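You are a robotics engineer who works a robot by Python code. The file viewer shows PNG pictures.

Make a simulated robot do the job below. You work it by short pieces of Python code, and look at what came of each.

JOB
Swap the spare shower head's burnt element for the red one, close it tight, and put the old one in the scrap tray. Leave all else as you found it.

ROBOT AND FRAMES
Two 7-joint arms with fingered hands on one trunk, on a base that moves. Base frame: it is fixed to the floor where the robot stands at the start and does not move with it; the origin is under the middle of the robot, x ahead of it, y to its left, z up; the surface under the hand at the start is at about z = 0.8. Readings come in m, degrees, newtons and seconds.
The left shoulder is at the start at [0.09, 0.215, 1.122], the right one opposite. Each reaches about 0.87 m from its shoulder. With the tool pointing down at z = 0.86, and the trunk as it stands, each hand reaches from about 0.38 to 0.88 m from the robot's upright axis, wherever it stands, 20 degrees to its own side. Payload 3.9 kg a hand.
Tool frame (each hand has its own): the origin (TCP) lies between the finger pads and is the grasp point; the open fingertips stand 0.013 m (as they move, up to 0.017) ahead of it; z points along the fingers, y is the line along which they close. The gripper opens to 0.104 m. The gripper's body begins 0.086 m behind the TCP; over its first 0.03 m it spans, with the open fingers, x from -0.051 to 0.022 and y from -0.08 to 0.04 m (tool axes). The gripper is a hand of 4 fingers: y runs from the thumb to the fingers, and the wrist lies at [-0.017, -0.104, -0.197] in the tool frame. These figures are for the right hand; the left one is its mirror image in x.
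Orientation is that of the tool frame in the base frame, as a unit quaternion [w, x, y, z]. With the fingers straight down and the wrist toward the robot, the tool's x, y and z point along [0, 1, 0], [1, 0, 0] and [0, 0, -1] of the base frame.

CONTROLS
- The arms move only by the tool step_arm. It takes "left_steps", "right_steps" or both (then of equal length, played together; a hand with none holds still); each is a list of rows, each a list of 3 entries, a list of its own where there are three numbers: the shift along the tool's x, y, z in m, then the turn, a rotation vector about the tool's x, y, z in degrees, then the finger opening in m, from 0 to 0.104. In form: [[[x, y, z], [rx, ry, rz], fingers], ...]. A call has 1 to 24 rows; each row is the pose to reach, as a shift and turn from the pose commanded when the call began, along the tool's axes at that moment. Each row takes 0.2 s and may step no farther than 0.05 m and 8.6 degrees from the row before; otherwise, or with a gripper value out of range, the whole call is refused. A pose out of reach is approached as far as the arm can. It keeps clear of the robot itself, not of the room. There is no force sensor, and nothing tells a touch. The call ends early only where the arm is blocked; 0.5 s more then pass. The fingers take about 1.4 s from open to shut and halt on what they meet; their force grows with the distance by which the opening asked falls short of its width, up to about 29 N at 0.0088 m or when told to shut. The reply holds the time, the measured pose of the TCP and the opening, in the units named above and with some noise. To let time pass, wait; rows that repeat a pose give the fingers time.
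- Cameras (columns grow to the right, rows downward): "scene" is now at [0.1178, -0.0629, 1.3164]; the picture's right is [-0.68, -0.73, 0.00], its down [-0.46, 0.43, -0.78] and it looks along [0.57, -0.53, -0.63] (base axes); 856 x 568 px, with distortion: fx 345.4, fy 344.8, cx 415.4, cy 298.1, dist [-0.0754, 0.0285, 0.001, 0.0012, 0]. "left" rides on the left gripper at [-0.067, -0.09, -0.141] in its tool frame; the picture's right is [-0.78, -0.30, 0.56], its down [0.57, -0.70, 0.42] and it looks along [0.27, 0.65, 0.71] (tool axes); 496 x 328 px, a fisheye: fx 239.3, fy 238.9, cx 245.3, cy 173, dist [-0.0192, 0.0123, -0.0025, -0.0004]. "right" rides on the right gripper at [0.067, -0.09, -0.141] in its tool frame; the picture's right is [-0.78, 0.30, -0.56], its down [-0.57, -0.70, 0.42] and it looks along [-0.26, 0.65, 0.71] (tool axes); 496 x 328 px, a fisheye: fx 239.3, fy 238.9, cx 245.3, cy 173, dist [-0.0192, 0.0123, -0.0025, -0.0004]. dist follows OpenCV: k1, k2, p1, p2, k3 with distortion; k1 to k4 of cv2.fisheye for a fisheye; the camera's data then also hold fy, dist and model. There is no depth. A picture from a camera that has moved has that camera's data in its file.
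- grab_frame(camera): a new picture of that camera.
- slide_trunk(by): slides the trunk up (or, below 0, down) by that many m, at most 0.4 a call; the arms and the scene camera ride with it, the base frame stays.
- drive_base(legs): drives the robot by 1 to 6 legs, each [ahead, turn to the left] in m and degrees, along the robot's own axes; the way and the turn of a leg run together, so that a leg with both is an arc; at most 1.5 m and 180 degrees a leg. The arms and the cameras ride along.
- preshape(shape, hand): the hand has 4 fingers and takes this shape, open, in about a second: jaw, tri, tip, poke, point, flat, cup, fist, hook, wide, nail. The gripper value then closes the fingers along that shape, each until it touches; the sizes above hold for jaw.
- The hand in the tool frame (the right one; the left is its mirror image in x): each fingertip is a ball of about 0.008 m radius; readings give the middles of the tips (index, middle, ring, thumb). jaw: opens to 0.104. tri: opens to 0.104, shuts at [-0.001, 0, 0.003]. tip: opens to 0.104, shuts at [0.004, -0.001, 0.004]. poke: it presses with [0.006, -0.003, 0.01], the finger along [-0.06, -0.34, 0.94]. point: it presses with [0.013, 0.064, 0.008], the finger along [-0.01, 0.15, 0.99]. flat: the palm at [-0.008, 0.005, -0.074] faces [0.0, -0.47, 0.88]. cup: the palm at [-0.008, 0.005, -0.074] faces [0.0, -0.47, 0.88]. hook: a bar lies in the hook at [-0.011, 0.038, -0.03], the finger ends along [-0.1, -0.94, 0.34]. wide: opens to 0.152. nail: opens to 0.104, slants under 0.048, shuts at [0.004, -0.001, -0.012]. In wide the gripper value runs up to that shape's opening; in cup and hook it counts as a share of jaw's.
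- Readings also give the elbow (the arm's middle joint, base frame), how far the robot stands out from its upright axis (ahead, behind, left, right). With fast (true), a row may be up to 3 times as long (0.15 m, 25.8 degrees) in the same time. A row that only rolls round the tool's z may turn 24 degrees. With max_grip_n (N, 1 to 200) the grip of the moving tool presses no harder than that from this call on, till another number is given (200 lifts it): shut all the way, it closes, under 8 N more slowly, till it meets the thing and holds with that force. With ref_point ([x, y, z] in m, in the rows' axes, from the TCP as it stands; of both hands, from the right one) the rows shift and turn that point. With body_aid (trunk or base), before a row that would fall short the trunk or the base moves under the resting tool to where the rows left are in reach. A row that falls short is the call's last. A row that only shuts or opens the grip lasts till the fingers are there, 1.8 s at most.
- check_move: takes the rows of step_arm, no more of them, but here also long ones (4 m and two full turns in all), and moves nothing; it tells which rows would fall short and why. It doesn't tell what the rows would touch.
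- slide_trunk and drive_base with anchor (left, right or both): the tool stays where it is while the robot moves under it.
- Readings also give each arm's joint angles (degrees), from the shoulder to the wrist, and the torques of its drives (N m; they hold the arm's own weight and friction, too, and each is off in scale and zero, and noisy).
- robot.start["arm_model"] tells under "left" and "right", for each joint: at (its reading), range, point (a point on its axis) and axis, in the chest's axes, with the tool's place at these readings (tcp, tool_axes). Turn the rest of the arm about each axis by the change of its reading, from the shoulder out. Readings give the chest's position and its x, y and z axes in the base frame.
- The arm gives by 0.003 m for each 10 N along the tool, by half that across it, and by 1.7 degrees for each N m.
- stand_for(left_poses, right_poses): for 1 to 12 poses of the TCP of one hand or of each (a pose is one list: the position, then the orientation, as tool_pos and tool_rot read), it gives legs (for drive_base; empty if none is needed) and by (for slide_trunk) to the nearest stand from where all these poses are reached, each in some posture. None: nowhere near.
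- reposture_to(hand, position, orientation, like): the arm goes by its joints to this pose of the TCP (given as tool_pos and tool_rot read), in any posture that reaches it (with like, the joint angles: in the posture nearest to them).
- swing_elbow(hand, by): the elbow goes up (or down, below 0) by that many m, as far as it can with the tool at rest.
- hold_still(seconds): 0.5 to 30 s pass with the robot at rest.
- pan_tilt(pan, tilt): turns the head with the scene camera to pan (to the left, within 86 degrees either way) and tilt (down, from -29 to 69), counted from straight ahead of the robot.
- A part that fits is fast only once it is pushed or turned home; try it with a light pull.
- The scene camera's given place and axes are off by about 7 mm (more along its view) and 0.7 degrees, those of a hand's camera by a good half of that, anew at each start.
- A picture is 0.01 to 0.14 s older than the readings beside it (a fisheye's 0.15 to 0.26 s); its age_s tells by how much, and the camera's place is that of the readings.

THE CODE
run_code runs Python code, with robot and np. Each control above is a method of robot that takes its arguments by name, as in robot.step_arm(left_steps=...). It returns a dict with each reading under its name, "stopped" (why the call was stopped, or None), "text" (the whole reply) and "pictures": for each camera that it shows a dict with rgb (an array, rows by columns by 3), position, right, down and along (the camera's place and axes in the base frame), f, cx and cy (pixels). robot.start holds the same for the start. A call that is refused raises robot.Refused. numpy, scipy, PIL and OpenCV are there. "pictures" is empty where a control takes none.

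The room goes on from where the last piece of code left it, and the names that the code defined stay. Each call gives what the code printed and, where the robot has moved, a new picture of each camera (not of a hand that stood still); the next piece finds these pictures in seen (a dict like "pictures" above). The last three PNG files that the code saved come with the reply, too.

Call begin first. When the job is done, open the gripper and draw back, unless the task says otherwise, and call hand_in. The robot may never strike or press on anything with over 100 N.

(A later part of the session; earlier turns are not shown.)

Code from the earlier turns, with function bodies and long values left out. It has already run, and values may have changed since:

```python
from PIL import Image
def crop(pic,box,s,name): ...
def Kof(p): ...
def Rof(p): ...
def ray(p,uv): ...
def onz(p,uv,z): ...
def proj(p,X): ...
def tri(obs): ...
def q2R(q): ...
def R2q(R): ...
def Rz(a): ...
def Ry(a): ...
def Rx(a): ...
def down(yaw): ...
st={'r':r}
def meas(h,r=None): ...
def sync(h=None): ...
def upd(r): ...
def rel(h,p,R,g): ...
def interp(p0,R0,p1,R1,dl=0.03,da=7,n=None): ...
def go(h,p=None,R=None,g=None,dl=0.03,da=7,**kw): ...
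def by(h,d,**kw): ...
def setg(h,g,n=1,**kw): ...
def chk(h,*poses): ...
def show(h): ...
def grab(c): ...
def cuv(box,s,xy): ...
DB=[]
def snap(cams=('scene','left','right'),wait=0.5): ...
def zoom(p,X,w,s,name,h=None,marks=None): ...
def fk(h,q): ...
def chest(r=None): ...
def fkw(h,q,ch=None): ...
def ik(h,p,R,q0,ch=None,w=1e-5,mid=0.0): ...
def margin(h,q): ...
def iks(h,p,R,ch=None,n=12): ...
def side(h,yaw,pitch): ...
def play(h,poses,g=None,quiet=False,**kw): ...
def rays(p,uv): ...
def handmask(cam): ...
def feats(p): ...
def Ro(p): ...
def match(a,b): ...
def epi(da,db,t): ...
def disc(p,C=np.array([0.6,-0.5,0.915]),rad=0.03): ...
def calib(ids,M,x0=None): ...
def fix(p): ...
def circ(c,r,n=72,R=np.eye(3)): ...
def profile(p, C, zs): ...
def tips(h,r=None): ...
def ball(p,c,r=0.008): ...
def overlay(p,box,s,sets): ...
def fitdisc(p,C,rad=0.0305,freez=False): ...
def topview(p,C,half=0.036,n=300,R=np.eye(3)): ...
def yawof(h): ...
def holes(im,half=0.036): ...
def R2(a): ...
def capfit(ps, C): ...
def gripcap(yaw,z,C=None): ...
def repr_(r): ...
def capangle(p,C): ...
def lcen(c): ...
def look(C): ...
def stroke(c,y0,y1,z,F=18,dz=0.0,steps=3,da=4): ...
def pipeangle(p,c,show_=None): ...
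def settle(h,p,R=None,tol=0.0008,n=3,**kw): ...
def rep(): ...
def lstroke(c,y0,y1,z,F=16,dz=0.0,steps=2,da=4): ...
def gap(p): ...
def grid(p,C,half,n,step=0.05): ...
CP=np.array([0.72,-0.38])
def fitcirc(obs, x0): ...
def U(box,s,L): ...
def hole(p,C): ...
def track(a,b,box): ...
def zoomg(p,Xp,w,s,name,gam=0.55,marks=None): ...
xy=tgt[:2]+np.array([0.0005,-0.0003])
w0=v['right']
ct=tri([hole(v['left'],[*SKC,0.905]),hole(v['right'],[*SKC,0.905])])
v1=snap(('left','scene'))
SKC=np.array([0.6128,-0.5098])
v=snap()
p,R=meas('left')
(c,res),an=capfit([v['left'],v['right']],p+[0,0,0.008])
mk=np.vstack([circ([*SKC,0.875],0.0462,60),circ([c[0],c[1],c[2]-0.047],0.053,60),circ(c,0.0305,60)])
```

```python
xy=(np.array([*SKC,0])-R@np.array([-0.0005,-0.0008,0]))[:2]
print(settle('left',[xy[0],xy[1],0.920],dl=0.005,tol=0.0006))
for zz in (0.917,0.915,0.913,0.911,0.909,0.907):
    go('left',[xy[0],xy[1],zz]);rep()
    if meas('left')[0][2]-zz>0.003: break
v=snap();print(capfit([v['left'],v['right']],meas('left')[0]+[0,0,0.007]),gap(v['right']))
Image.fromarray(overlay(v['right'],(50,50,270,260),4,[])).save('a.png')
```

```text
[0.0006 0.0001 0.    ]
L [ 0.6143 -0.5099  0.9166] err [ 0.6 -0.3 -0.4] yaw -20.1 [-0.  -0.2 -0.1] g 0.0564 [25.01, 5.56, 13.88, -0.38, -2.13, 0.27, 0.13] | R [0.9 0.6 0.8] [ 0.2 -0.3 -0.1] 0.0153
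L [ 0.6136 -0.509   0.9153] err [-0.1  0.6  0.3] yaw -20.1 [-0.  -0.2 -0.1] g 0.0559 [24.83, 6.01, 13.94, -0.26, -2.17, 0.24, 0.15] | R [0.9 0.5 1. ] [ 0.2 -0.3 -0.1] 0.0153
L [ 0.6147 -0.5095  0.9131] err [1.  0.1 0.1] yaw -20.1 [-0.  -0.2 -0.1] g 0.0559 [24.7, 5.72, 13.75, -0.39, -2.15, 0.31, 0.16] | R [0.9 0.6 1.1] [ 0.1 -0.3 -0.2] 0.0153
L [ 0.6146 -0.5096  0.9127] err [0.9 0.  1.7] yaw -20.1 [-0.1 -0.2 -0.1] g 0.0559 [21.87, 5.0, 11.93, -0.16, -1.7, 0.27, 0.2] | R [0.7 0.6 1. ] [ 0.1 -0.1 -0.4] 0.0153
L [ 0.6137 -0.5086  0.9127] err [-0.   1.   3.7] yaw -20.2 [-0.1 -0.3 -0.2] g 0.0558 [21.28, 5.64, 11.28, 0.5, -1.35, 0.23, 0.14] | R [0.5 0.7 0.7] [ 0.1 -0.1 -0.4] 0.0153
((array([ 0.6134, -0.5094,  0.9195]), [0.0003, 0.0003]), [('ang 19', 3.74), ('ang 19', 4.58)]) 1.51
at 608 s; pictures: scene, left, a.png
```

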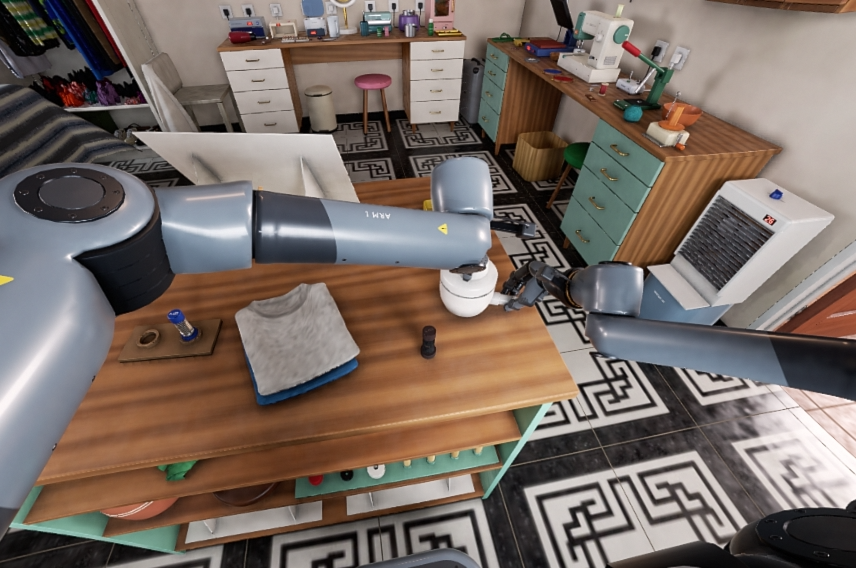

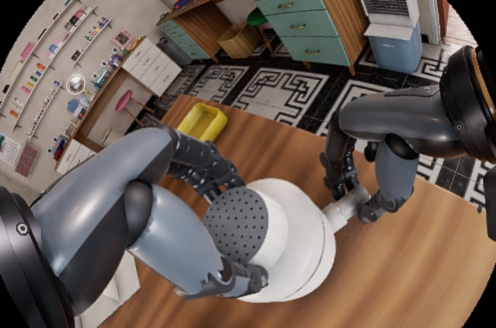

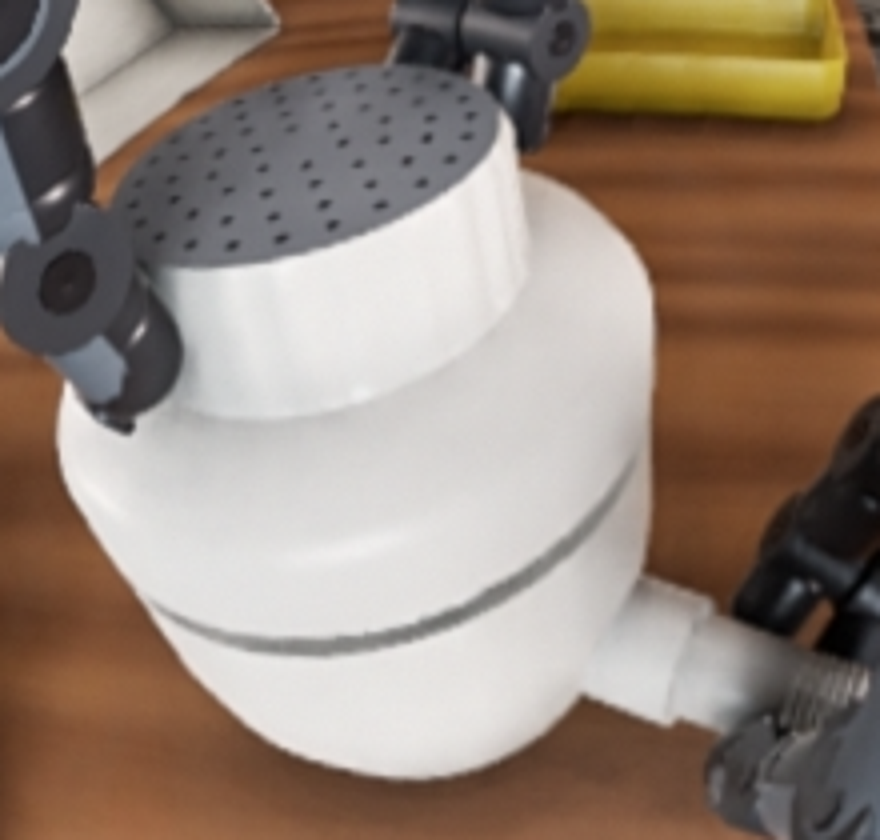

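```python
HC=np.array([0.6132,-0.5096,0.919])
go('left',[xy[0],xy[1],0.910])
for a in (-40,-62,-85):
    go('left',[HC[0],HC[1],0.9098],down(a),da=4);rep()
w=snap(('left','right'),0);print(capangle(w['left'],HC),gap(w['right']))
go('left',[HC[0],HC[1],0.9115]);setg('left',0.09,1)
w=snap(('left','right'));print('released',capfit([w['left'],w['right']],HC),gap(w['right']))
def cwstroke(c,z,y0=-20,y1=-85,F=16,dz=-0.002,steps=2,da=4,lim=1.0):
    go('left',[c[0],c[1],z],down(y0),g=0.09,da=8)
    settle('left',[c[0],c[1],z],tol=0.0012,n=2)
    setg('left',0.05,1,max_grip_n=6);setg('left',0.04,2,max_grip_n=F);rep()
    for k in range(1,steps+1):
        a=y0+(y1-y0)*k/steps
        go('left',[c[0],c[1],z+dz],down(a),da=da);rep()
        if yawof('left')-a>lim: print('resistance');break
    w=snap(('left','right'),0);print('   ',capangle(w['left'],[c[0],c[1],meas('left')[0][2]+0.007]),'gap',gap(w['right']));return w
w=cwstroke(HC,0.911)
w0=w['right'];go('left',[HC[0],HC[1],0.914]);rep();w=snap(('right',));print('pull test: cap',track(w0,w['right'],(100,130,170,165)),'body',track(w0,w['right'],(130,225,190,250)),gap(w['right']))
go('left',[HC[0],HC[1],0.9105])
Image.fromarray(overlay(w['right'],(50,50,270,260),4,[])).save('a.png')
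```

```text
L [ 0.6141 -0.5082  0.9126] err [0.9 1.4 2.8] yaw -39.8 [-0.2 -0.4  0.2] g 0.0558 [21.86, 4.27, 12.11, 0.38, -1.14, 0.28, 0.0] | R [0.5 0.6 0.8] [ 0.1 -0.2 -0.2] 0.0153
L [ 0.6131 -0.5094  0.9123] err [-0.1  0.2  2.5] yaw -62.1 [-0.3 -0.4 -0.1] g 0.0559 [23.15, 4.81, 12.34, 0.88, -0.97, 0.27, -0.02] | R [0.8 0.5 0.5] [ 0.1 -0.2 -0.3] 0.0154
L [ 0.613  -0.5095  0.9122] err [-0.2  0.1  2.4] yaw -85.0 [-0.3 -0.1  0. ] g 0.0559 [24.35, 3.87, 11.18, 1.88, -0.75, 0.21, 0.02] | R [0.5 0.6 0.5] [ 0.1 -0.2 -0.2] 0.0154
('ang 15', array([ 0.6142, -0.5095]), 3.6) 1.47
released ((array([ 0.6157, -0.5091,  0.9178]), [0.0005, 0.0005]), [('ang 15', 3.58), ('ang 15', 4.8)]) 1.48
L [ 0.6142 -0.5099  0.9108] err [ 1.  -0.3 -0.2] yaw -20.3 [-0.2  0.  -0.3] g 0.0574 [23.71, 6.6, 13.25, -0.28, -1.83, 0.14, 0.1] | R [ 0.5 -0.5  0.4] [ 0.1 -0.2 -0. ] 0.0154
L [ 0.6139 -0.5085  0.9107] err [0.7 1.1 1.7] yaw -52.4 [-0.5  0.1  0.1] g 0.0568 [23.02, 4.57, 12.65, 0.56, -1.01, 0.28, 0.0] | R [ 0.3 -0.5  0.2] [-0.1 -0.2 -0.1] 0.0153
L [ 0.6138 -0.509   0.9104] err [0.6 0.6 1.4] yaw -85.2 [-0.1 -0.3 -0.2] g 0.058 [23.7, 4.11, 10.41, 1.88, -0.88, 0.09, -0.06] | R [ 0.1 -0.5  0.1] [-0.1 -0.2 -0.1] 0.0153
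    ('ang 11', array([ 0.6144, -0.5093]), 3.79) gap 1.31
L [ 0.6141 -0.5086  0.9118] err [ 0.9  1.  -2.2] yaw -85.0 [0.1 0.  0. ] g 0.058 [30.06, 5.02, 14.57, 1.99, -0.67, 0.42, 0.04] | R [ 0.  -0.8  0.2] [ 0.1 -0.2 -0.1] 0.0153
pull test: cap [ 0.25 -1.5 ] body [-0.25  0.5 ] 1.35
at 626 s; pictures: scene, left, a.png
```

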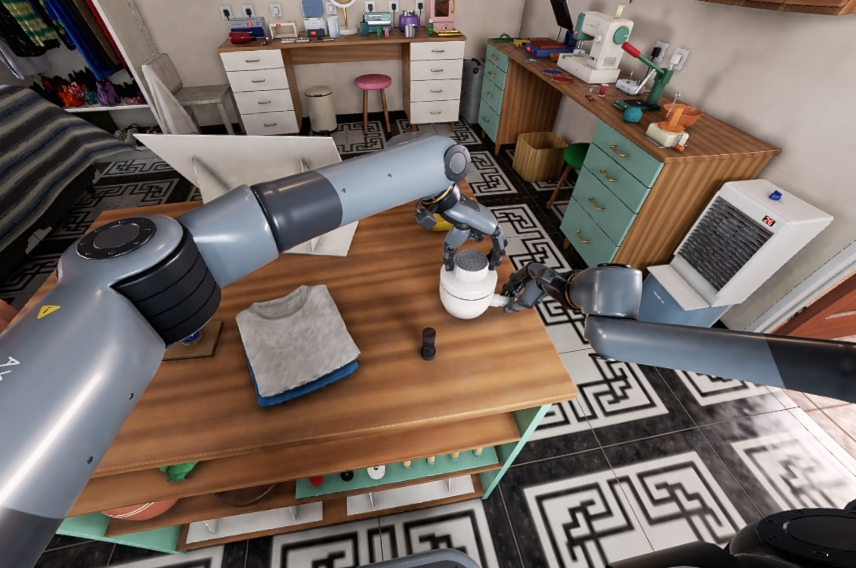

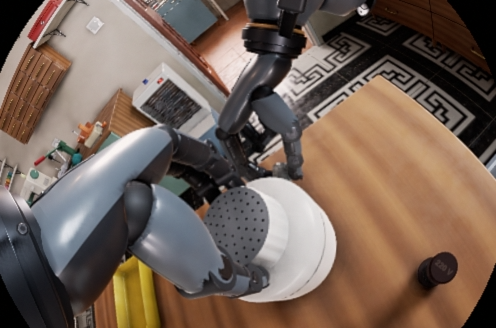

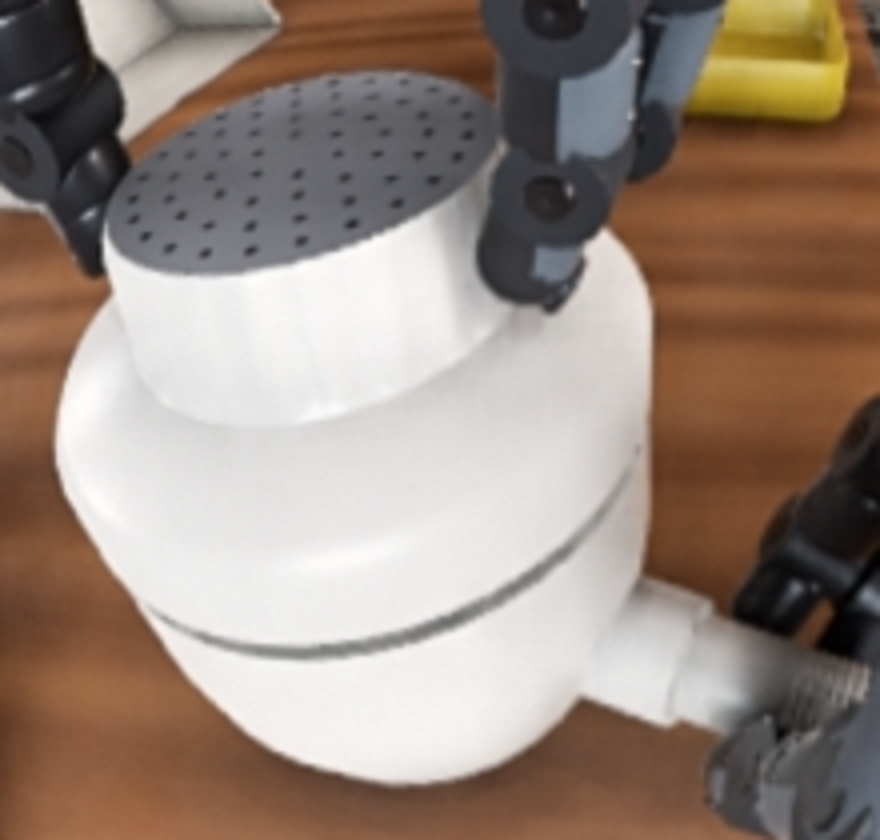

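```python
HC=np.array([0.614,-0.5094,0.918]);z=0.9105;ncw=2;T=[]
for k in range(6):
    go('left',[HC[0],HC[1],z]);setg('left',0.09,1)
    w=cwstroke(HC,z,dz=-0.0015,steps=3);ncw+=1;z-=0.0006
    T.append(overlay(w['right'],(50,50,270,260),2,[]))
    if yawof('left')-(-85)>1.0: break
print(ncw)
while len(T)%3: T.append(T[0]*0)
Image.fromarray(np.vstack([np.hstack(T[i:i+3]) for i in range(0,len(T),3)])).save('a.png')
```

```text
L [ 0.6142 -0.5102  0.91  ] err [ 1.2  0.  -0. ] yaw -20.0 [-0.1 -0.2 -0. ] g 0.0593 [24.62, 6.44, 12.94, -1.31, -1.8, 0.15, 0.02] | R [-0.3 -1.   0. ] [ 0.1 -0.2 -0.2] 0.0153
L [ 0.6142 -0.5093  0.9105] err [0.2 0.1 1.5] yaw -41.7 [ 0.   0.  -0.1] g 0.0593 [23.07, 7.07, 11.56, -0.71, -1.39, -0.03, -0.1] | R [-0.7  0.1 -0.1] [ 0.1 -0.2 -0. ] 0.0154
L [ 0.6134 -0.5091  0.9102] err [-0.6  0.3  1.2] yaw -63.5 [-0.4 -0.2 -0.2] g 0.0593 [23.58, 5.85, 11.89, 0.02, -1.36, 0.01, -0.08] | R [-0.6  0.3 -0.2] [ 0.1 -0.2 -0.2] 0.0154
L [ 0.6133 -0.5096  0.91  ] err [-0.7 -0.2  1. ] yaw -85.0 [-0.2 -0.   0. ] g 0.0591 [25.71, 6.17, 10.78, 1.34, -1.31, 0.05, 0.08] | R [ 1.  -0.4 -0.1] [ 0.1 -0.2 -0.2] 0.0153
    ('ang 7', array([ 0.6135, -0.5099]), 3.44) gap 1.17
L [ 0.6166 -0.5076  0.9095] err [ 3.3  1.3 -1.4] yaw -20.2 [ 0.1  0.1 -0.2] g 0.0596 [24.5, 6.63, 12.57, -1.3, -1.74, 0.11, 0.1] | R [ 1.  -0.5  0.1] [ 0.1 -0.2 -0.2] 0.0154
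L [ 0.6152 -0.5093  0.9111] err [1.2 0.1 2.7] yaw -41.3 [-0.1 -0.3  0.3] g 0.0596 [22.07, 5.84, 11.54, -0.08, -1.09, 0.42, -0.03] | R [ 0.7 -0.5  0. ] [ 0.1 -0.2 -0.2] 0.0153
L [ 0.6139 -0.5094  0.9106] err [-0.1  0.   2.2] yaw -63.2 [-0.5 -0.4  0.2] g 0.0595 [23.13, 5.05, 11.93, 0.55, -0.93, 0.06, 0.1] | R [ 0.9 -0.4 -0.1] [ 0.1 -0.2 -0.2] 0.0153
L [ 0.6138 -0.5097  0.9102] err [-0.2 -0.3  1.8] yaw -85.2 [-0.5 -0.1 -0.2] g 0.0589 [24.17, 4.17, 11.41, 1.56, -0.67, 0.07, -0.02] | R [ 0.7 -0.3 -0.1] [ 0.1 -0.2 -0.2] 0.0153
    ('ang 2', array([ 0.6124, -0.5086]), 3.7) gap 0.93
L [ 0.6138 -0.5092  0.909 ] err [ 1.  -0.2  0.5] yaw -20.0 [ 0.2 -0.   0. ] g 0.059 [24.35, 7.32, 10.95, -1.69, -1.52, -0.01, 0.01] | R [ 0.9 -0.4  0.1] [ 0.  -0.3 -0.1] 0.0153
L [ 0.614  -0.5092  0.9086] err [0.  0.2 0.8] yaw -41.7 [ 0.1 -0.3 -0.1] g 0.059 [24.31, 6.79, 12.55, -1.79, -1.63, 0.29, -0.03] | R [ 0.9 -0.3  0.4] [ 0.  -0.3 -0.1] 0.0153
L [ 0.6125 -0.5083  0.9082] err [-1.5  1.1  0.4] yaw -63.2 [-0.3 -0.1  0.2] g 0.0589 [24.99, 6.39, 11.79, -0.54, -1.44, 0.18, -0.09] | R [ 0.9 -0.2  0.2] [ 0.  -0.3 -0.1] 0.0153
L [ 0.614  -0.5092  0.9089] err [0.  0.2 1.1] yaw -84.8 [-0.5 -0.   0.2] g 0.0589 [26.28, 4.96, 11.83, 0.92, -0.97, 0.22, -0.01] | R [ 1.  -0.4 -0.1] [-0.  -0.2 -0.2] 0.0153
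    ('ang -2', array([ 0.6143, -0.5095]), 3.72) gap 0.76
L [ 0.6142 -0.5089  0.9085] err [ 0.2  0.5 -0.2] yaw -20.0 [-0.   0.3 -0. ] g 0.0576 [24.37, 7.73, 11.22, -2.36, -1.88, 0.12, 0.12] | R [ 1.  -0.4  0.2] [ 0.1 -0.2 -0.2] 0.0153
L [ 0.6143 -0.509   0.9082] err [0.3 0.4 1. ] yaw -41.8 [ 0.1 -0.3 -0.2] g 0.0574 [23.83, 7.29, 12.04, -1.93, -1.43, 0.48, 0.05] | R [ 0.9 -0.4  0.1] [-0.  -0.2 -0.2] 0.0153
L [ 0.6139 -0.5085  0.9086] err [-0.1  0.9  1.4] yaw -63.3 [-0.5 -0.2  0. ] g 0.0571 [23.66, 5.77, 11.87, -0.66, -1.36, 0.11, -0.03] | R [ 0.8 -0.2  0.3] [ 0.  -0.1 -0.2] 0.0152
L [ 0.6138 -0.5094  0.9074] err [-0.2  0.   0.2] yaw -85.1 [-0.2 -0.2 -0.1] g 0.0572 [24.41, 4.23, 11.26, 1.5, -0.8, 0.21, -0.02] | R [ 0.8 -0.3 -0.2] [ 0.  -0.1 -0.2] 0.0152
    ('ang -7', array([ 0.6139, -0.5076]), 3.55) gap 0.57
L [ 0.6138 -0.5099  0.9073] err [0.4 0.1 0.1] yaw -20.2 [-0.2  0.1 -0.2] g 0.0585 [24.44, 7.42, 11.93, -2.31, -1.54, 0.19, 0.06] | R [ 1.2 -0.6  0. ] [-0.2 -0.2 -0.3] 0.0147
L [ 0.6144 -0.5096  0.907 ] err [ 0.4 -0.2  0.4] yaw -41.8 [ 0.  -0.1 -0.2] g 0.0583 [23.45, 7.1, 11.48, -1.33, -1.37, 0.39, 0.0] | R [ 0.9 -0.5 -0.1] [-0.2 -0.2 -0.3] 0.0147
L [ 0.6128 -0.5101  0.9072] err [-1.2 -0.7  0.6] yaw -63.3 [-0.1 -0.   0. ] g 0.0583 [26.34, 6.14, 12.54, -0.51, -1.26, 0.57, 0.1] | R [ 0.9 -0.6  0. ] [ 0.1 -0.1 -0.4] 0.0147
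L [ 0.6132 -0.5104  0.9071] err [-0.8 -1.   0.5] yaw -84.8 [-0.1 -0.   0.2] g 0.0585 [25.37, 4.66, 11.64, 1.21, -0.95, 0.39, -0.01] | R [ 0.9 -0.5 -0.1] [-0.1 -0.1 -0.3] 0.0147
    ('ang -11', array([ 0.6143, -0.5093]), 3.73) gap 0.38
L [ 0.6147 -0.5097  0.9079] err [ 0.7 -0.3  0.4] yaw -20.3 [-0.1 -0.3 -0.3] g 0.0593 [23.8, 7.71, 11.01, -2.4, -1.47, 0.12, 0.06] | R [ 1.1 -0.5  0.1] [ 0.1 -0.2 -0.2] 0.0151
L [ 0.615  -0.51    0.9076] err [ 1.  -0.6  1.6] yaw -41.8 [-0.2 -0.5 -0.2] g 0.0593 [22.76, 6.94, 11.43, -1.95, -1.25, 0.42, 0.02] | R [ 0.7 -0.6  0. ] [ 0.1 -0.2 -0.2] 0.0151
L [ 0.615  -0.5101  0.9074] err [ 1.  -0.7  1.4] yaw -63.5 [-0.4  0.  -0.2] g 0.0593 [23.65, 5.17, 11.65, 0.02, -1.22, 0.33, 0.1] | R [ 0.8 -0.5  0. ] [ 0.1 -0.2 -0.2] 0.0151
L [ 0.614  -0.5096  0.9067] err [ 0.  -0.2  0.7] yaw -84.8 [-0.2 -0.   0.2] g 0.058 [24.8, 4.75, 10.83, 0.9, -0.91, 0.16, -0.02] | R [ 1.  -0.5 -0.4] [ 0.  -0.1 -0.2] 0.0151
    ('ang -15', array([ 0.6139, -0.5095]), 3.77) gap 0.16
8
at 697 s; pictures: scene, left, a.png
```

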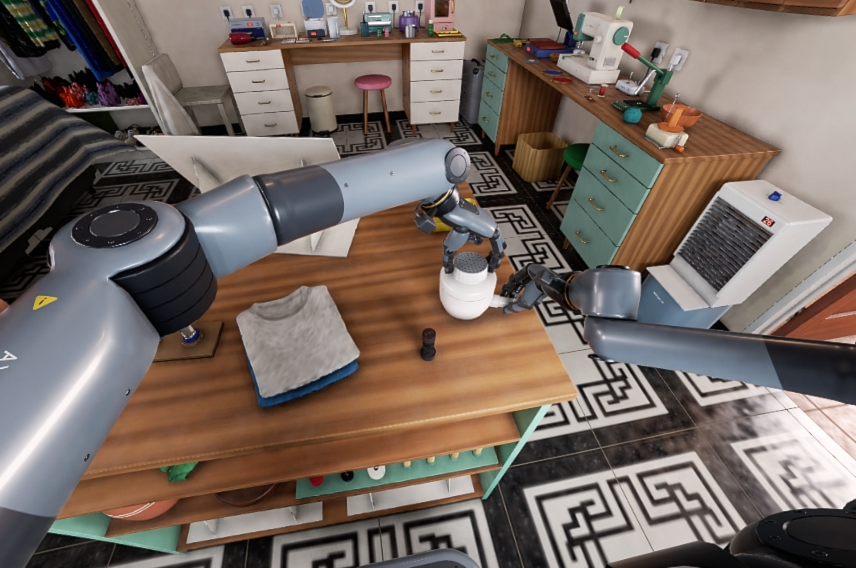

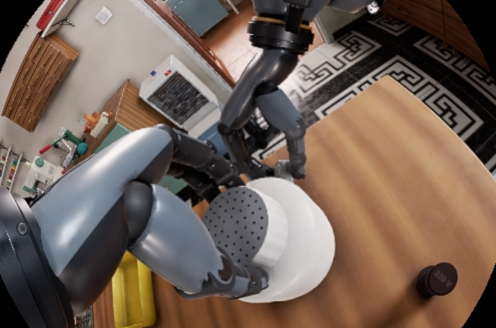

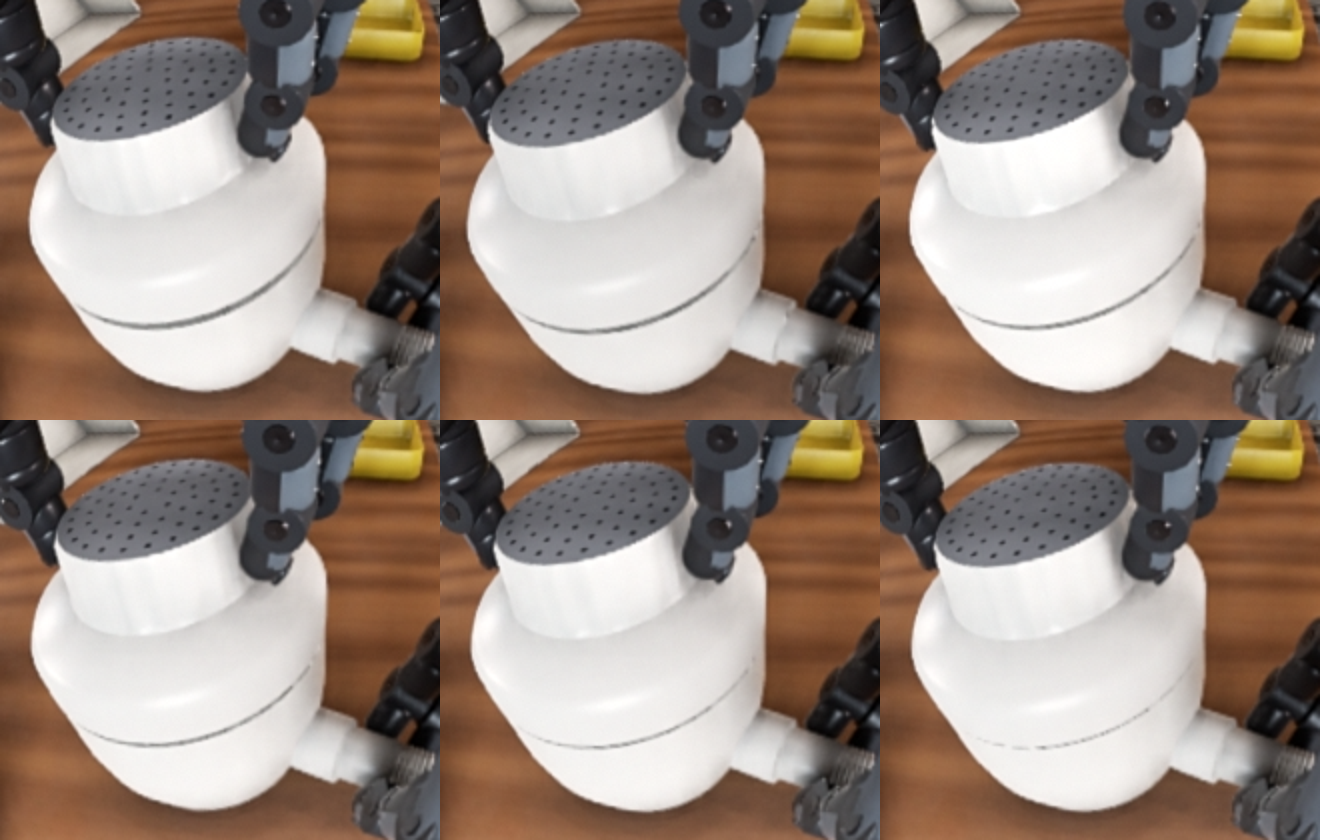

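```python
import time
rep()
```

```text
L [ 0.614  -0.5096  0.9067] err [ 0.  -0.2  0.7] yaw -84.8 [-0.2 -0.   0.2] g 0.058 [24.8, 4.75, 10.83, 0.9, -0.91, 0.16, -0.02] | R [ 1.  -0.5 -0.4] [ 0.  -0.1 -0.2] 0.0151
at 697 s; pictures: none, as the robot has not moved
```

```python
z=0.9065
go('left',[HC[0],HC[1],z]);setg('left',0.09,1);w=cwstroke(HC,z,dz=-0.0015,steps=3);ncw+=1
print(pipeangle(w['right'],HC))
```

```text
L [ 0.6128 -0.5106  0.9075] err [-0.6  0.7  0.6] yaw -20.0 [-0.1 -0.1  0. ] g 0.0576 [24.16, 8.2, 9.71, -2.87, -1.62, 0.15, 0.17] | R [ 1.2 -0.5  0.1] [ 0.  -0.2 -0.2] 0.0151
L [ 0.6137 -0.5086  0.9053] err [-0.3  0.8  0.3] yaw -41.7 [-0.1 -0.4 -0. ] g 0.0576 [23.86, 8.1, 8.92, -1.99, -1.4, 0.16, 0.01] | R [ 0.7 -0.2  0.4] [ 0.  -0.2 -0.2] 0.0151
L [ 0.6134 -0.5085  0.9055] err [-0.6  0.9  0.5] yaw -63.3 [-0.4  0.   0. ] g 0.0582 [24.45, 7.2, 10.75, -0.9, -1.62, 0.18, -0.05] | R [-0.3  0.4  0.8] [ 0.  -0.2 -0.2] 0.0151
L [ 0.6134 -0.5086  0.9054] err [-0.6  0.8  0.4] yaw -85.0 [-0.1 -0.1  0. ] g 0.0588 [25.66, 6.19, 11.49, 0.48, -1.42, 0.25, -0.07] | R [-0.4  0.2  0.5] [ 0.  -0.1 -0.3] 0.0151
    ('ang -19', array([ 0.6158, -0.511 ]), 3.41) gap 0.03
(-30.8, 0.3)
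at 709 s; pictures: scene
```

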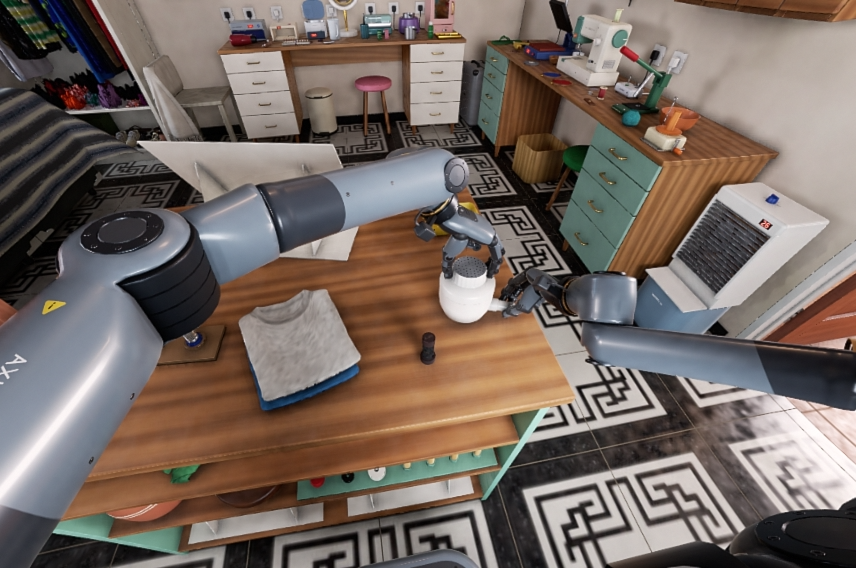

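```python
z=0.906
go('left',[HC[0],HC[1],z]);setg('left',0.09,1);w=cwstroke(HC,z,dz=-0.0015,steps=8,da=3,lim=0.8);ncw+=1
zoomg(w['right'],[HC[0],HC[1],0.87],80,4,'a.png',gam=0.9)
```

```text
L [ 0.6144 -0.5083  0.9063] err [0.5 1.4 0.3] yaw -20.3 [ 0.2 -0.1 -0.3] g 0.0597 [24.14, 8.05, 10.45, -2.38, -1.54, 0.09, 0.05] | R [-0.3  0.2  0.7] [ 0.  -0.2 -0.2] 0.0152
L [ 0.6145 -0.5077  0.9062] err [0.5 1.7 1.7] yaw -28.4 [ 0.1 -0.1 -0.3] g 0.0597 [24.0, 6.83, 10.3, -1.94, -1.27, 0.03, 0.04] | R [-0.6  0.4  0.8] [ 0.  -0.2 -0.2] 0.0152
L [ 0.6146 -0.5079  0.906 ] err [0.6 1.5 1.5] yaw -36.3 [-0.1 -0.1 -0. ] g 0.0597 [23.19, 7.47, 9.63, -1.49, -1.22, 0.09, -0.02] | R [-0.6  0.4  0.8] [ 0.  -0.2 -0.2] 0.0152
L [ 0.6147 -0.5082  0.9059] err [0.7 1.2 1.4] yaw -44.1 [-0.3 -0.4  0.3] g 0.0572 [23.58, 7.98, 11.13, -2.03, -1.36, 0.23, -0.01] | R [-0.5  0.4  0.8] [ 0.  -0.2 -0.2] 0.0152
L [ 0.6146 -0.5087  0.9059] err [0.6 0.7 1.4] yaw -52.4 [ 0.  -0.1  0.1] g 0.0572 [24.81, 6.29, 11.73, -1.08, -1.3, 0.22, 0.1] | R [-0.4  0.3  0.6] [-0.  -0.3 -0.1] 0.0152
L [ 0.6151 -0.509   0.9059] err [1.1 0.4 1.4] yaw -60.9 [-0.1 -0.1 -0.3] g 0.0571 [24.39, 5.79, 12.21, -0.46, -1.06, 0.31, 0.02] | R [-0.5  0.2  0.6] [-0.  -0.3 -0.1] 0.0152
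L [ 0.6148 -0.5087  0.9058] err [0.8 0.7 1.3] yaw -68.7 [-0.3 -0.1  0.1] g 0.0572 [25.16, 5.68, 12.3, 0.59, -1.14, 0.35, 0.12] | R [-0.6  0.3  0.3] [-0.  -0.3 -0.1] 0.0151
L [ 0.6149 -0.5086  0.9058] err [0.9 0.8 1.3] yaw -77.0 [-0.4  0.1 -0.2] g 0.0573 [26.23, 4.88, 12.01, 0.94, -0.97, 0.19, 0.07] | R [-0.5  0.3  0.4] [-0.  -0.3 -0.1] 0.0151
L [ 0.6148 -0.5089  0.9057] err [0.8 0.5 1.2] yaw -85.1 [-0.3  0.1 -0.1] g 0.0572 [26.32, 4.65, 11.04, 1.17, -0.86, 0.12, 0.11] | R [-0.5  0.3  0.2] [-0.  -0.3 -0.1] 0.0151
    ('ang -23', array([ 0.6145, -0.5099]), 3.58) gap 0.0
a.png pic 310 box (58, 65) s 4
at 725 s; pictures: scene, a.png
```

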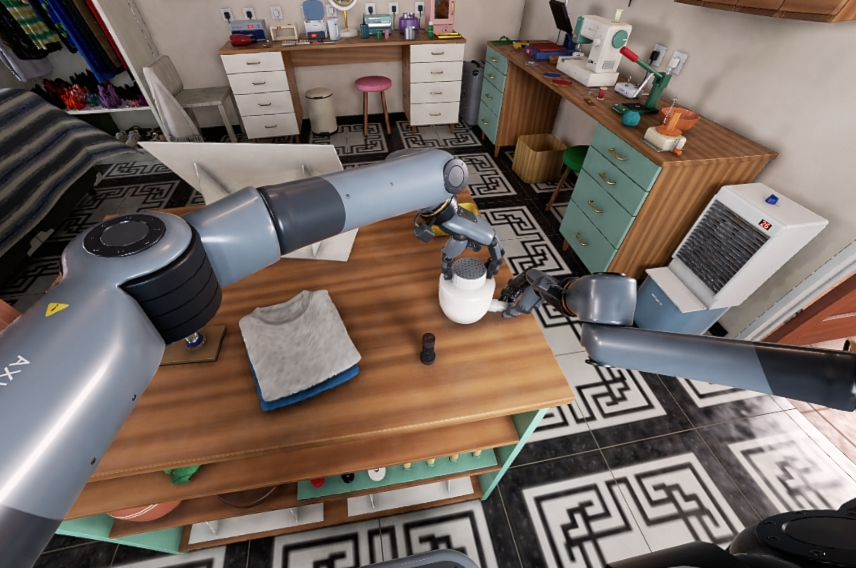

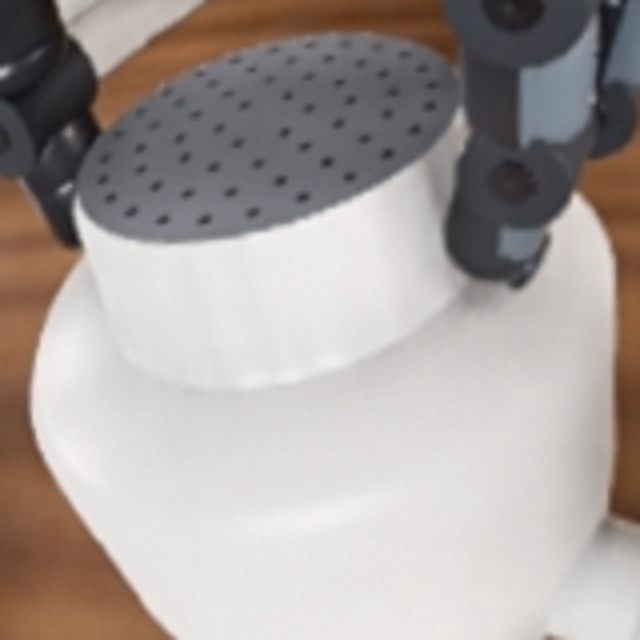

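```python
z=0.906
go('left',[HC[0],HC[1],z]);setg('left',0.09,1);w=cwstroke(HC,z,F=22,dz=-0.0015,steps=11,da=3,lim=0.9);ncw+=1
zoomg(w['right'],[HC[0],HC[1],0.87],110,3,'a.png',gam=0.9)
```

```text
L [ 0.6142 -0.5079  0.9067] err [-0.4  0.7  0.8] yaw -20.0 [ 0.1 -0.1  0. ] g 0.0571 [24.42, 8.3, 9.87, -3.1, -1.49, 0.06, 0.02] | R [-0.4  0.3  0.8] [ 0.  -0.2 -0.2] 0.0151
L [ 0.614  -0.5079  0.9055] err [0.  1.5 1. ] yaw -26.0 [-0.3 -0.  -0.1] g 0.0565 [22.61, 7.36, 10.25, -1.93, -1.34, 0.39, 0.15] | R [-0.6  0.2  0.4] [-0.1 -0.2 -0.1] 0.0146
L [ 0.6142 -0.5084  0.9055] err [0.2 1.  1. ] yaw -32.0 [ 0.1 -0.1 -0.2] g 0.0565 [22.74, 7.38, 11.03, -1.76, -1.25, 0.55, 0.09] | R [-0.5  0.   0.4] [-0.1 -0.2 -0.1] 0.0146
L [ 0.6156 -0.5075  0.9049] err [1.6 1.9 0.4] yaw -37.8 [-0.  -0.3 -0.1] g 0.0562 [22.44, 6.62, 11.09, -1.98, -1.06, 0.62, 0.1] | R [-0.6  0.   0.4] [ 0.  -0.2 -0.2] 0.0146
L [ 0.6154 -0.5078  0.9047] err [1.4 1.6 0.2] yaw -43.8 [ 0.  -0.4 -0.2] g 0.0562 [22.27, 6.04, 11.47, -1.14, -1.05, 0.6, 0.13] | R [-0.6 -0.1  0.2] [-0.1 -0.2 -0.1] 0.0145
L [ 0.6151 -0.5078  0.9046] err [1.1 1.6 0.1] yaw -49.8 [-0.3 -0.2 -0.2] g 0.0562 [22.73, 5.86, 11.6, -0.64, -1.16, 0.51, 0.03] | R [-0.4  0.   0.2] [-0.1 -0.2 -0.1] 0.0145
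L [ 0.6137 -0.5093  0.9051] err [-0.3  0.1  0.6] yaw -55.6 [-0.4 -0.1 -0.1] g 0.0562 [24.31, 5.53, 11.43, -0.28, -1.07, 0.53, 0.14] | R [-0.4 -0.1  0.1] [ 0.1 -0.2 -0.2] 0.0145
L [ 0.614  -0.5095  0.9054] err [ 0.  -0.1  0.9] yaw -61.6 [-0.3  0.3 -0.3] g 0.0559 [24.94, 5.13, 12.68, -0.09, -1.05, 0.43, 0.1] | R [-0.3  0.   0.4] [ 0.1 -0.2 -0.2] 0.0145
L [ 0.6142 -0.5096  0.9053] err [ 0.2 -0.2  0.8] yaw -67.4 [-0.2 -0.2 -0.1] g 0.0559 [24.14, 4.74, 12.16, -0.3, -1.1, 0.39, -0.01] | R [-0.6  0.2  0.5] [ 0.  -0.2 -0.4] 0.0145
L [ 0.6148 -0.5089  0.905 ] err [0.8 0.5 0.5] yaw -73.3 [-0.3  0.2 -0.1] g 0.056 [24.7, 4.03, 12.07, 1.05, -0.67, 0.17, 0.0] | R [-0.7  0.   0. ] [ 0.1 -0.2 -0.1] 0.0147
L [ 0.6149 -0.5086  0.9048] err [0.9 0.8 0.3] yaw -79.0 [-0.3 -0.1  0.1] g 0.056 [24.89, 4.3, 11.12, 1.59, -0.66, 0.14, -0.02] | R [-0.5 -0.6  0. ] [ 0.1 -0.2 -0.2] 0.0147
L [ 0.6146 -0.5087  0.9045] err [ 0.6  0.7 -0. ] yaw -84.7 [-0.5 -0.   0.3] g 0.056 [24.69, 3.42, 11.26, 2.71, -0.31, 0.03, -0.05] | R [-0.5 -0.5 -0.4] [ 0.1 -0.2 -0.2] 0.0147
    ('ang -26', array([ 0.6139, -0.5104]), 3.64) gap 0.01
a.png pic 312 box (29, 34) s 3
at 742 s; pictures: scene, a.png
```

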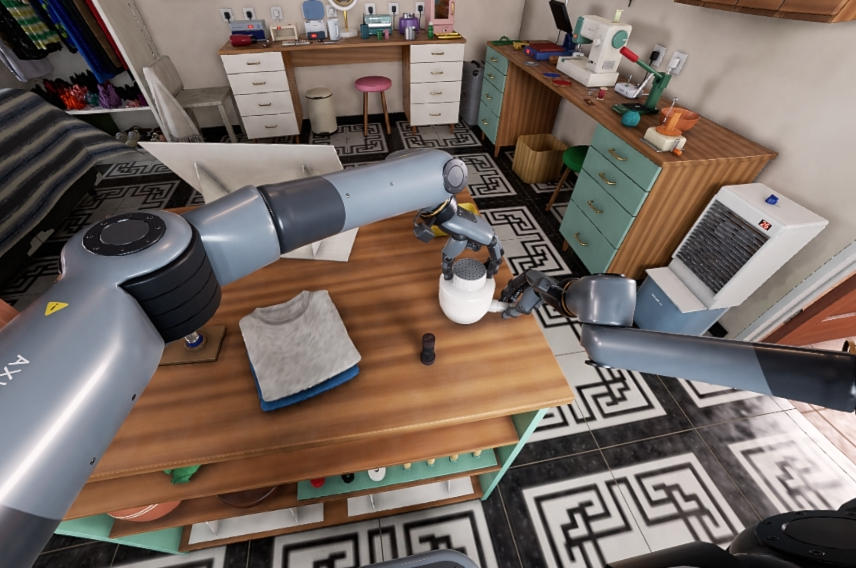

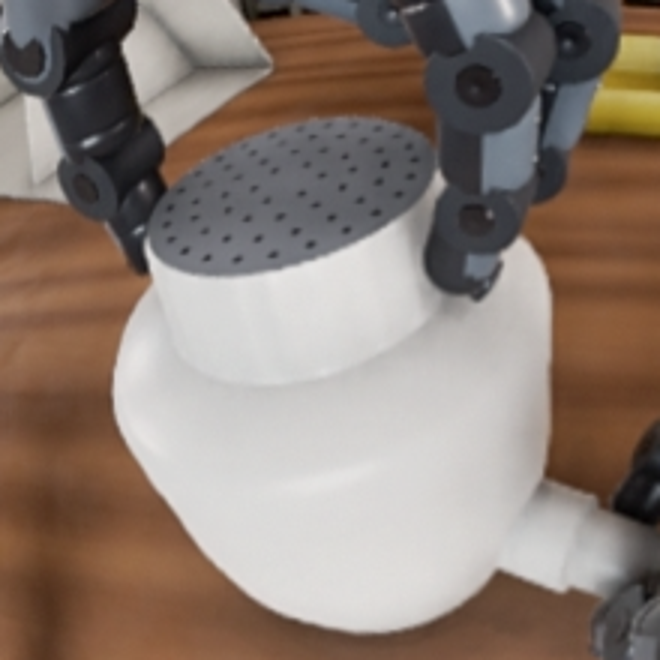

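```python
z=0.9055
go('left',[HC[0],HC[1],z]);setg('left',0.09,1);w=cwstroke(HC,z,F=22,dz=-0.0015,steps=11,da=3,lim=0.9);ncw+=1
zoomg(w['right'],[HC[0],HC[1],0.87],110,3,'a.png',gam=0.9)
```

```text
L [ 0.6139 -0.5109  0.9059] err [-0.2  0.  -0.1] yaw -20.1 [-0.  -0.2 -0.1] g 0.0568 [23.73, 8.78, 9.23, -2.86, -1.25, 0.0, -0.02] | R [ 1.7 -0.6  0.1] [ 0.1 -0.2 -0.2] 0.0149
L [ 0.6142 -0.5098  0.9063] err [ 0.2 -0.4  2.3] yaw -25.2 [-0.1 -0.1  0.7] g 0.0554 [23.05, 7.46, 8.96, -1.24, -1.33, 0.21, -0.22] | R [-0.3  0.6 -0.8] [ 0.  -0.2 -0.4] 0.0149
L [ 0.6147 -0.5103  0.9061] err [ 0.7 -0.9  2.1] yaw -31.1 [-0.1 -0.5  0.7] g 0.0554 [22.55, 6.83, 9.64, -1.29, -1.28, 0.3, -0.3] | R [-0.3  0.5 -1. ] [ 0.  -0.2 -0.4] 0.0149
L [ 0.6145 -0.5102  0.9061] err [ 0.5 -0.8  2.1] yaw -36.8 [-0.3 -0.4  1. ] g 0.0554 [21.81, 6.85, 9.4, -0.8, -1.1, 0.3, -0.43] | R [-0.5  0.8 -0.8] [ 0.  -0.2 -0.4] 0.0149
resistance
    ('ang 19', array([ 0.6158, -0.508 ]), 3.52) gap 0.4
a.png pic 314 box (29, 36) s 3
at 752 s; pictures: scene, left, a.png
```

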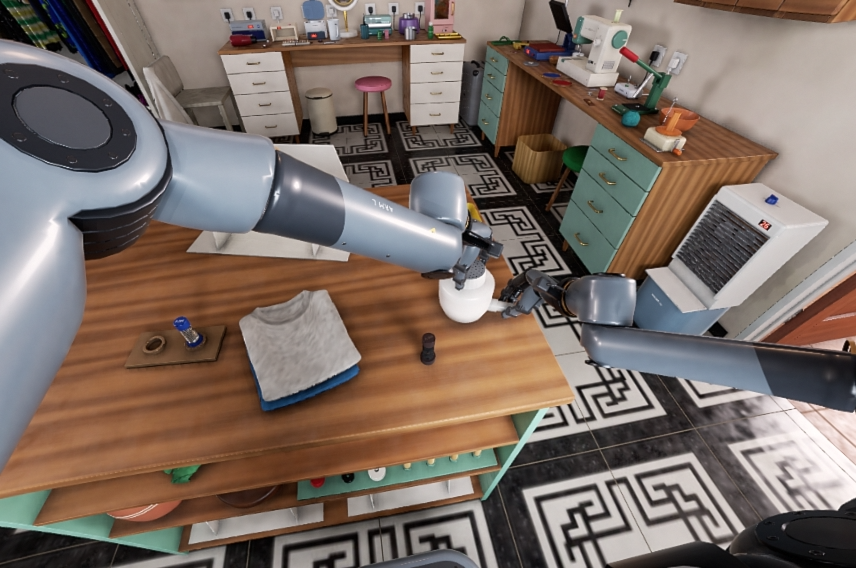

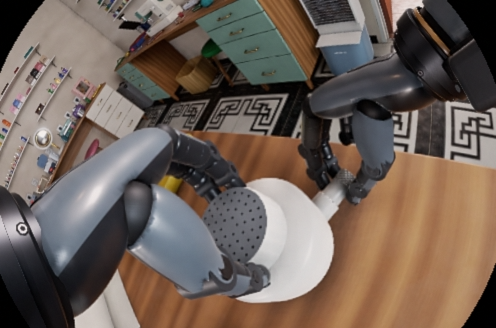

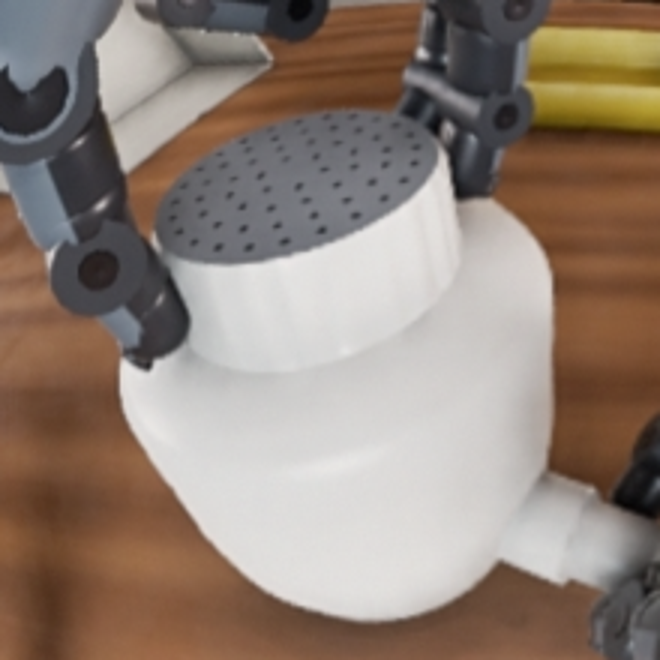

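```python
def gauge():
    w=snap(('left','right'),0)
    print('   ',capangle(w['left'],[HC[0],HC[1],0.9125]),'pipe L',pipeangle(w['left'],HC));return w
setg('left',0.04,2,max_grip_n=200);rep();gauge()
for a in (-42,-46,-50):
    go('left',[HC[0],HC[1],0.904],down(a),da=2);rep();w=gauge()
    if yawof('left')-a>2.2:break
zoomg(w['right'],[HC[0],HC[1],0.87],110,3,'a.png',gam=0.9)
```

```text
L [ 0.6142 -0.5089  0.9063] err [0.2 0.5 2.3] yaw -36.8 [-0.4 -0.3  1. ] g 0.0532 [22.09, 6.69, 8.88, -0.99, -1.16, 0.14, -0.51] | R [-0.6  0.8 -0.7] [ 0.  -0.2 -0.3] 0.0149
    ('ang 19', array([ 0.6163, -0.5082]), 3.62) pipe L (-37.5, 0.8)
L [ 0.6159 -0.5105  0.9053] err [ 1.9 -1.1  1.3] yaw -40.8 [-0.4 -0.2  1.2] g 0.0531 [22.94, 6.11, 9.13, 0.13, -1.27, 0.18, -0.6] | R [-2.8  1.1 -0.2] [ 0.1 -0.1 -0.4] 0.0153
    ('ang 14', array([ 0.6174, -0.5089]), 3.55) pipe L (-42.0, 0.83)
L [ 0.6175 -0.5081  0.9063] err [3.5 1.3 2.3] yaw -44.6 [-0.6 -0.4  1.4] g 0.0527 [22.59, 5.81, 10.45, 0.36, -1.12, 0.22, -0.78] | R [-3.1  1.5 -0.3] [ 0.2 -0.2 -0.5] 0.0154
    ('ang 12', array([ 0.6185, -0.5091]), 3.46) pipe L (-46.0, 0.89)
L [ 0.618  -0.5099  0.9064] err [ 4.  -0.5  2.4] yaw -48.1 [-0.7 -0.5  1.9] g 0.0525 [21.92, 4.86, 10.14, 1.97, -1.02, 0.08, -0.87] | R [-1.5  2.  -1.3] [ 0.2 -0.2 -0.6] 0.0147
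    ('ang 13', array([ 0.6178, -0.5117]), 3.42) pipe L (-52.2, 0.93)
a.png pic 322 box (33, 33) s 3
at 755 s; pictures: scene, left, a.png
```

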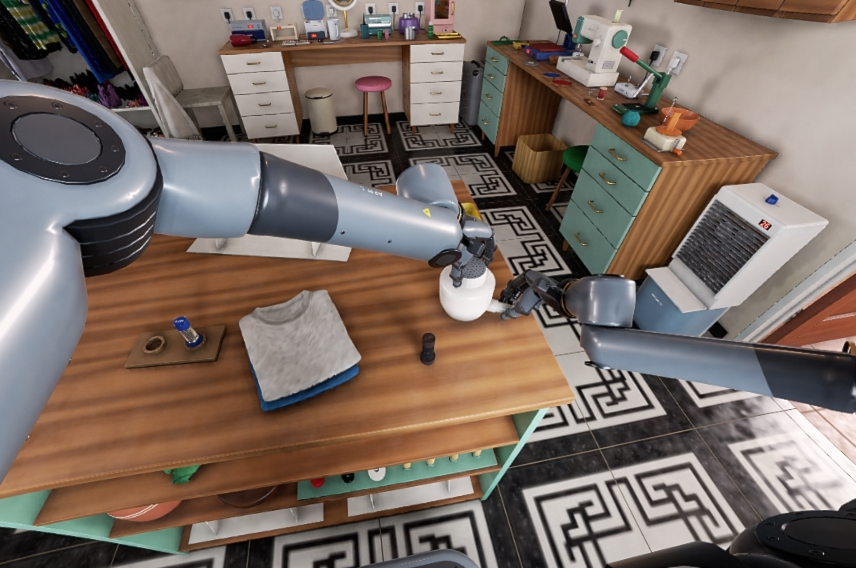

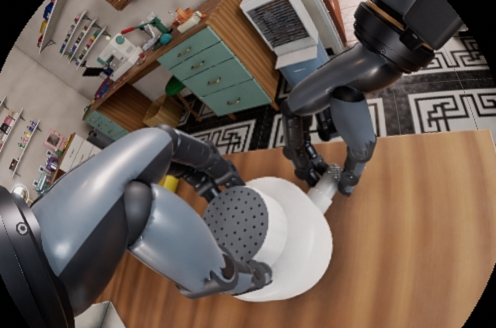

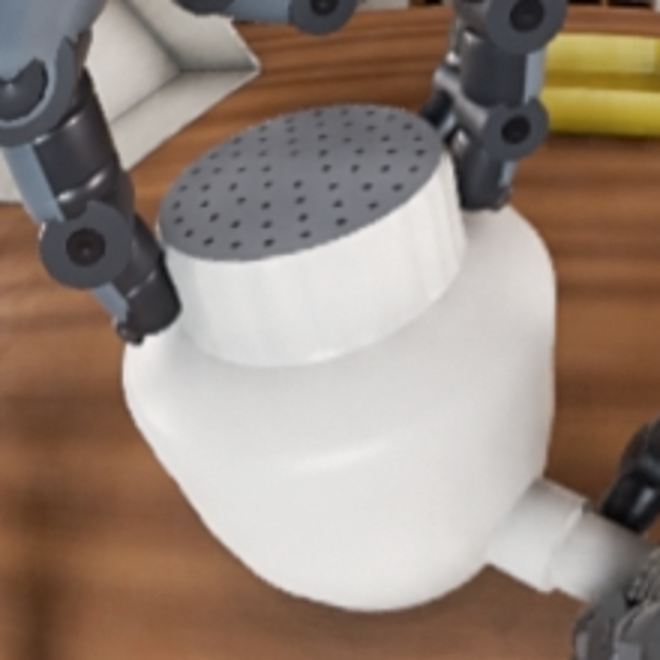

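```python
w=snap(('left','right'),0.5);rep()
for i in range(308,len(DB)):
    print(i,DB[i]['cam'],DB[i]['r'].get('time'))
```

```text
L [ 0.618  -0.5098  0.9064] err [ 4.  -0.4  2.4] yaw -48.1 [-0.8 -0.5  1.9] g 0.053 [22.11, 4.29, 10.17, 1.7, -0.96, 0.02, -0.88] | R [-1.5  2.  -1.2] [ 0.3 -0.1 -0.6] 0.0145
308 right None
309 left None
310 right None
311 left None
312 right None
313 left None
314 right None
315 left None
316 right None
317 left None
318 right None
319 left None
320 right None
321 left None
322 right None
323 left None
324 right None
at 756 s; pictures: scene
```

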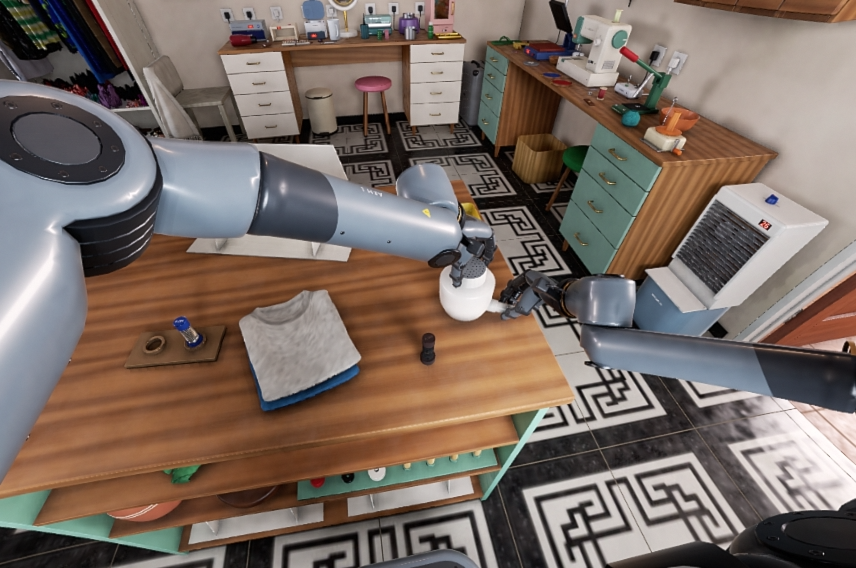

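```python
from PIL import Image
rows=[]
for i in (311,313,317,319,323):
    (X),angs=capfit([DB[i],DB[i+1]],[HC[0],HC[1],0.9125]);print(i,X,angs)
    a=topview(DB[i],[HC[0],HC[1]-0.03,0.823],0.09,300);b=topview(DB[i+1],[HC[0],HC[1]-0.03,0.823],0.09,300)
    c=topview(DB[i+1],[HC[0],HC[1],0.9125],0.04,300)
    rows.append(np.vstack([a,b,c]))
Image.fromarray(np.hstack(rows)).save('a.png')
```

```text
311 (array([ 0.6124, -0.5091,  0.9134]), [0.0003, 0.0003]) [('ang -26', 3.65), ('ang -26', 4.72)]
Traceback (most recent call last):
  File "code106", line 5, in <module>
    a=topview(DB[i],[HC[0],HC[1]-0.03,0.823],0.09,300);b=topview(DB[i+1],[HC[0],HC[1]-0.03,0.823],0.09,300)
  File "code32", line 3, in topview
    p=fix(p);g=np.linspace(half,-half,n);Xg,Yg=np.meshgrid(g,g,indexing='ij')
  File "code17", line 4, in fix
    k=CAMS.index(p['cam']);c=X[6*k:6*k+6];R0=Ro(p);R=R0@Rot.from_rotvec(c[:3]).as_matrix()
                                                        ~~~~~~~~~~~~~~~^^^^^^^
ValueError: Expected `rot_vec` to have shape (3,) or (N, 3), got (0,)
at 756 s; pictures: none, as the robot has not moved
```

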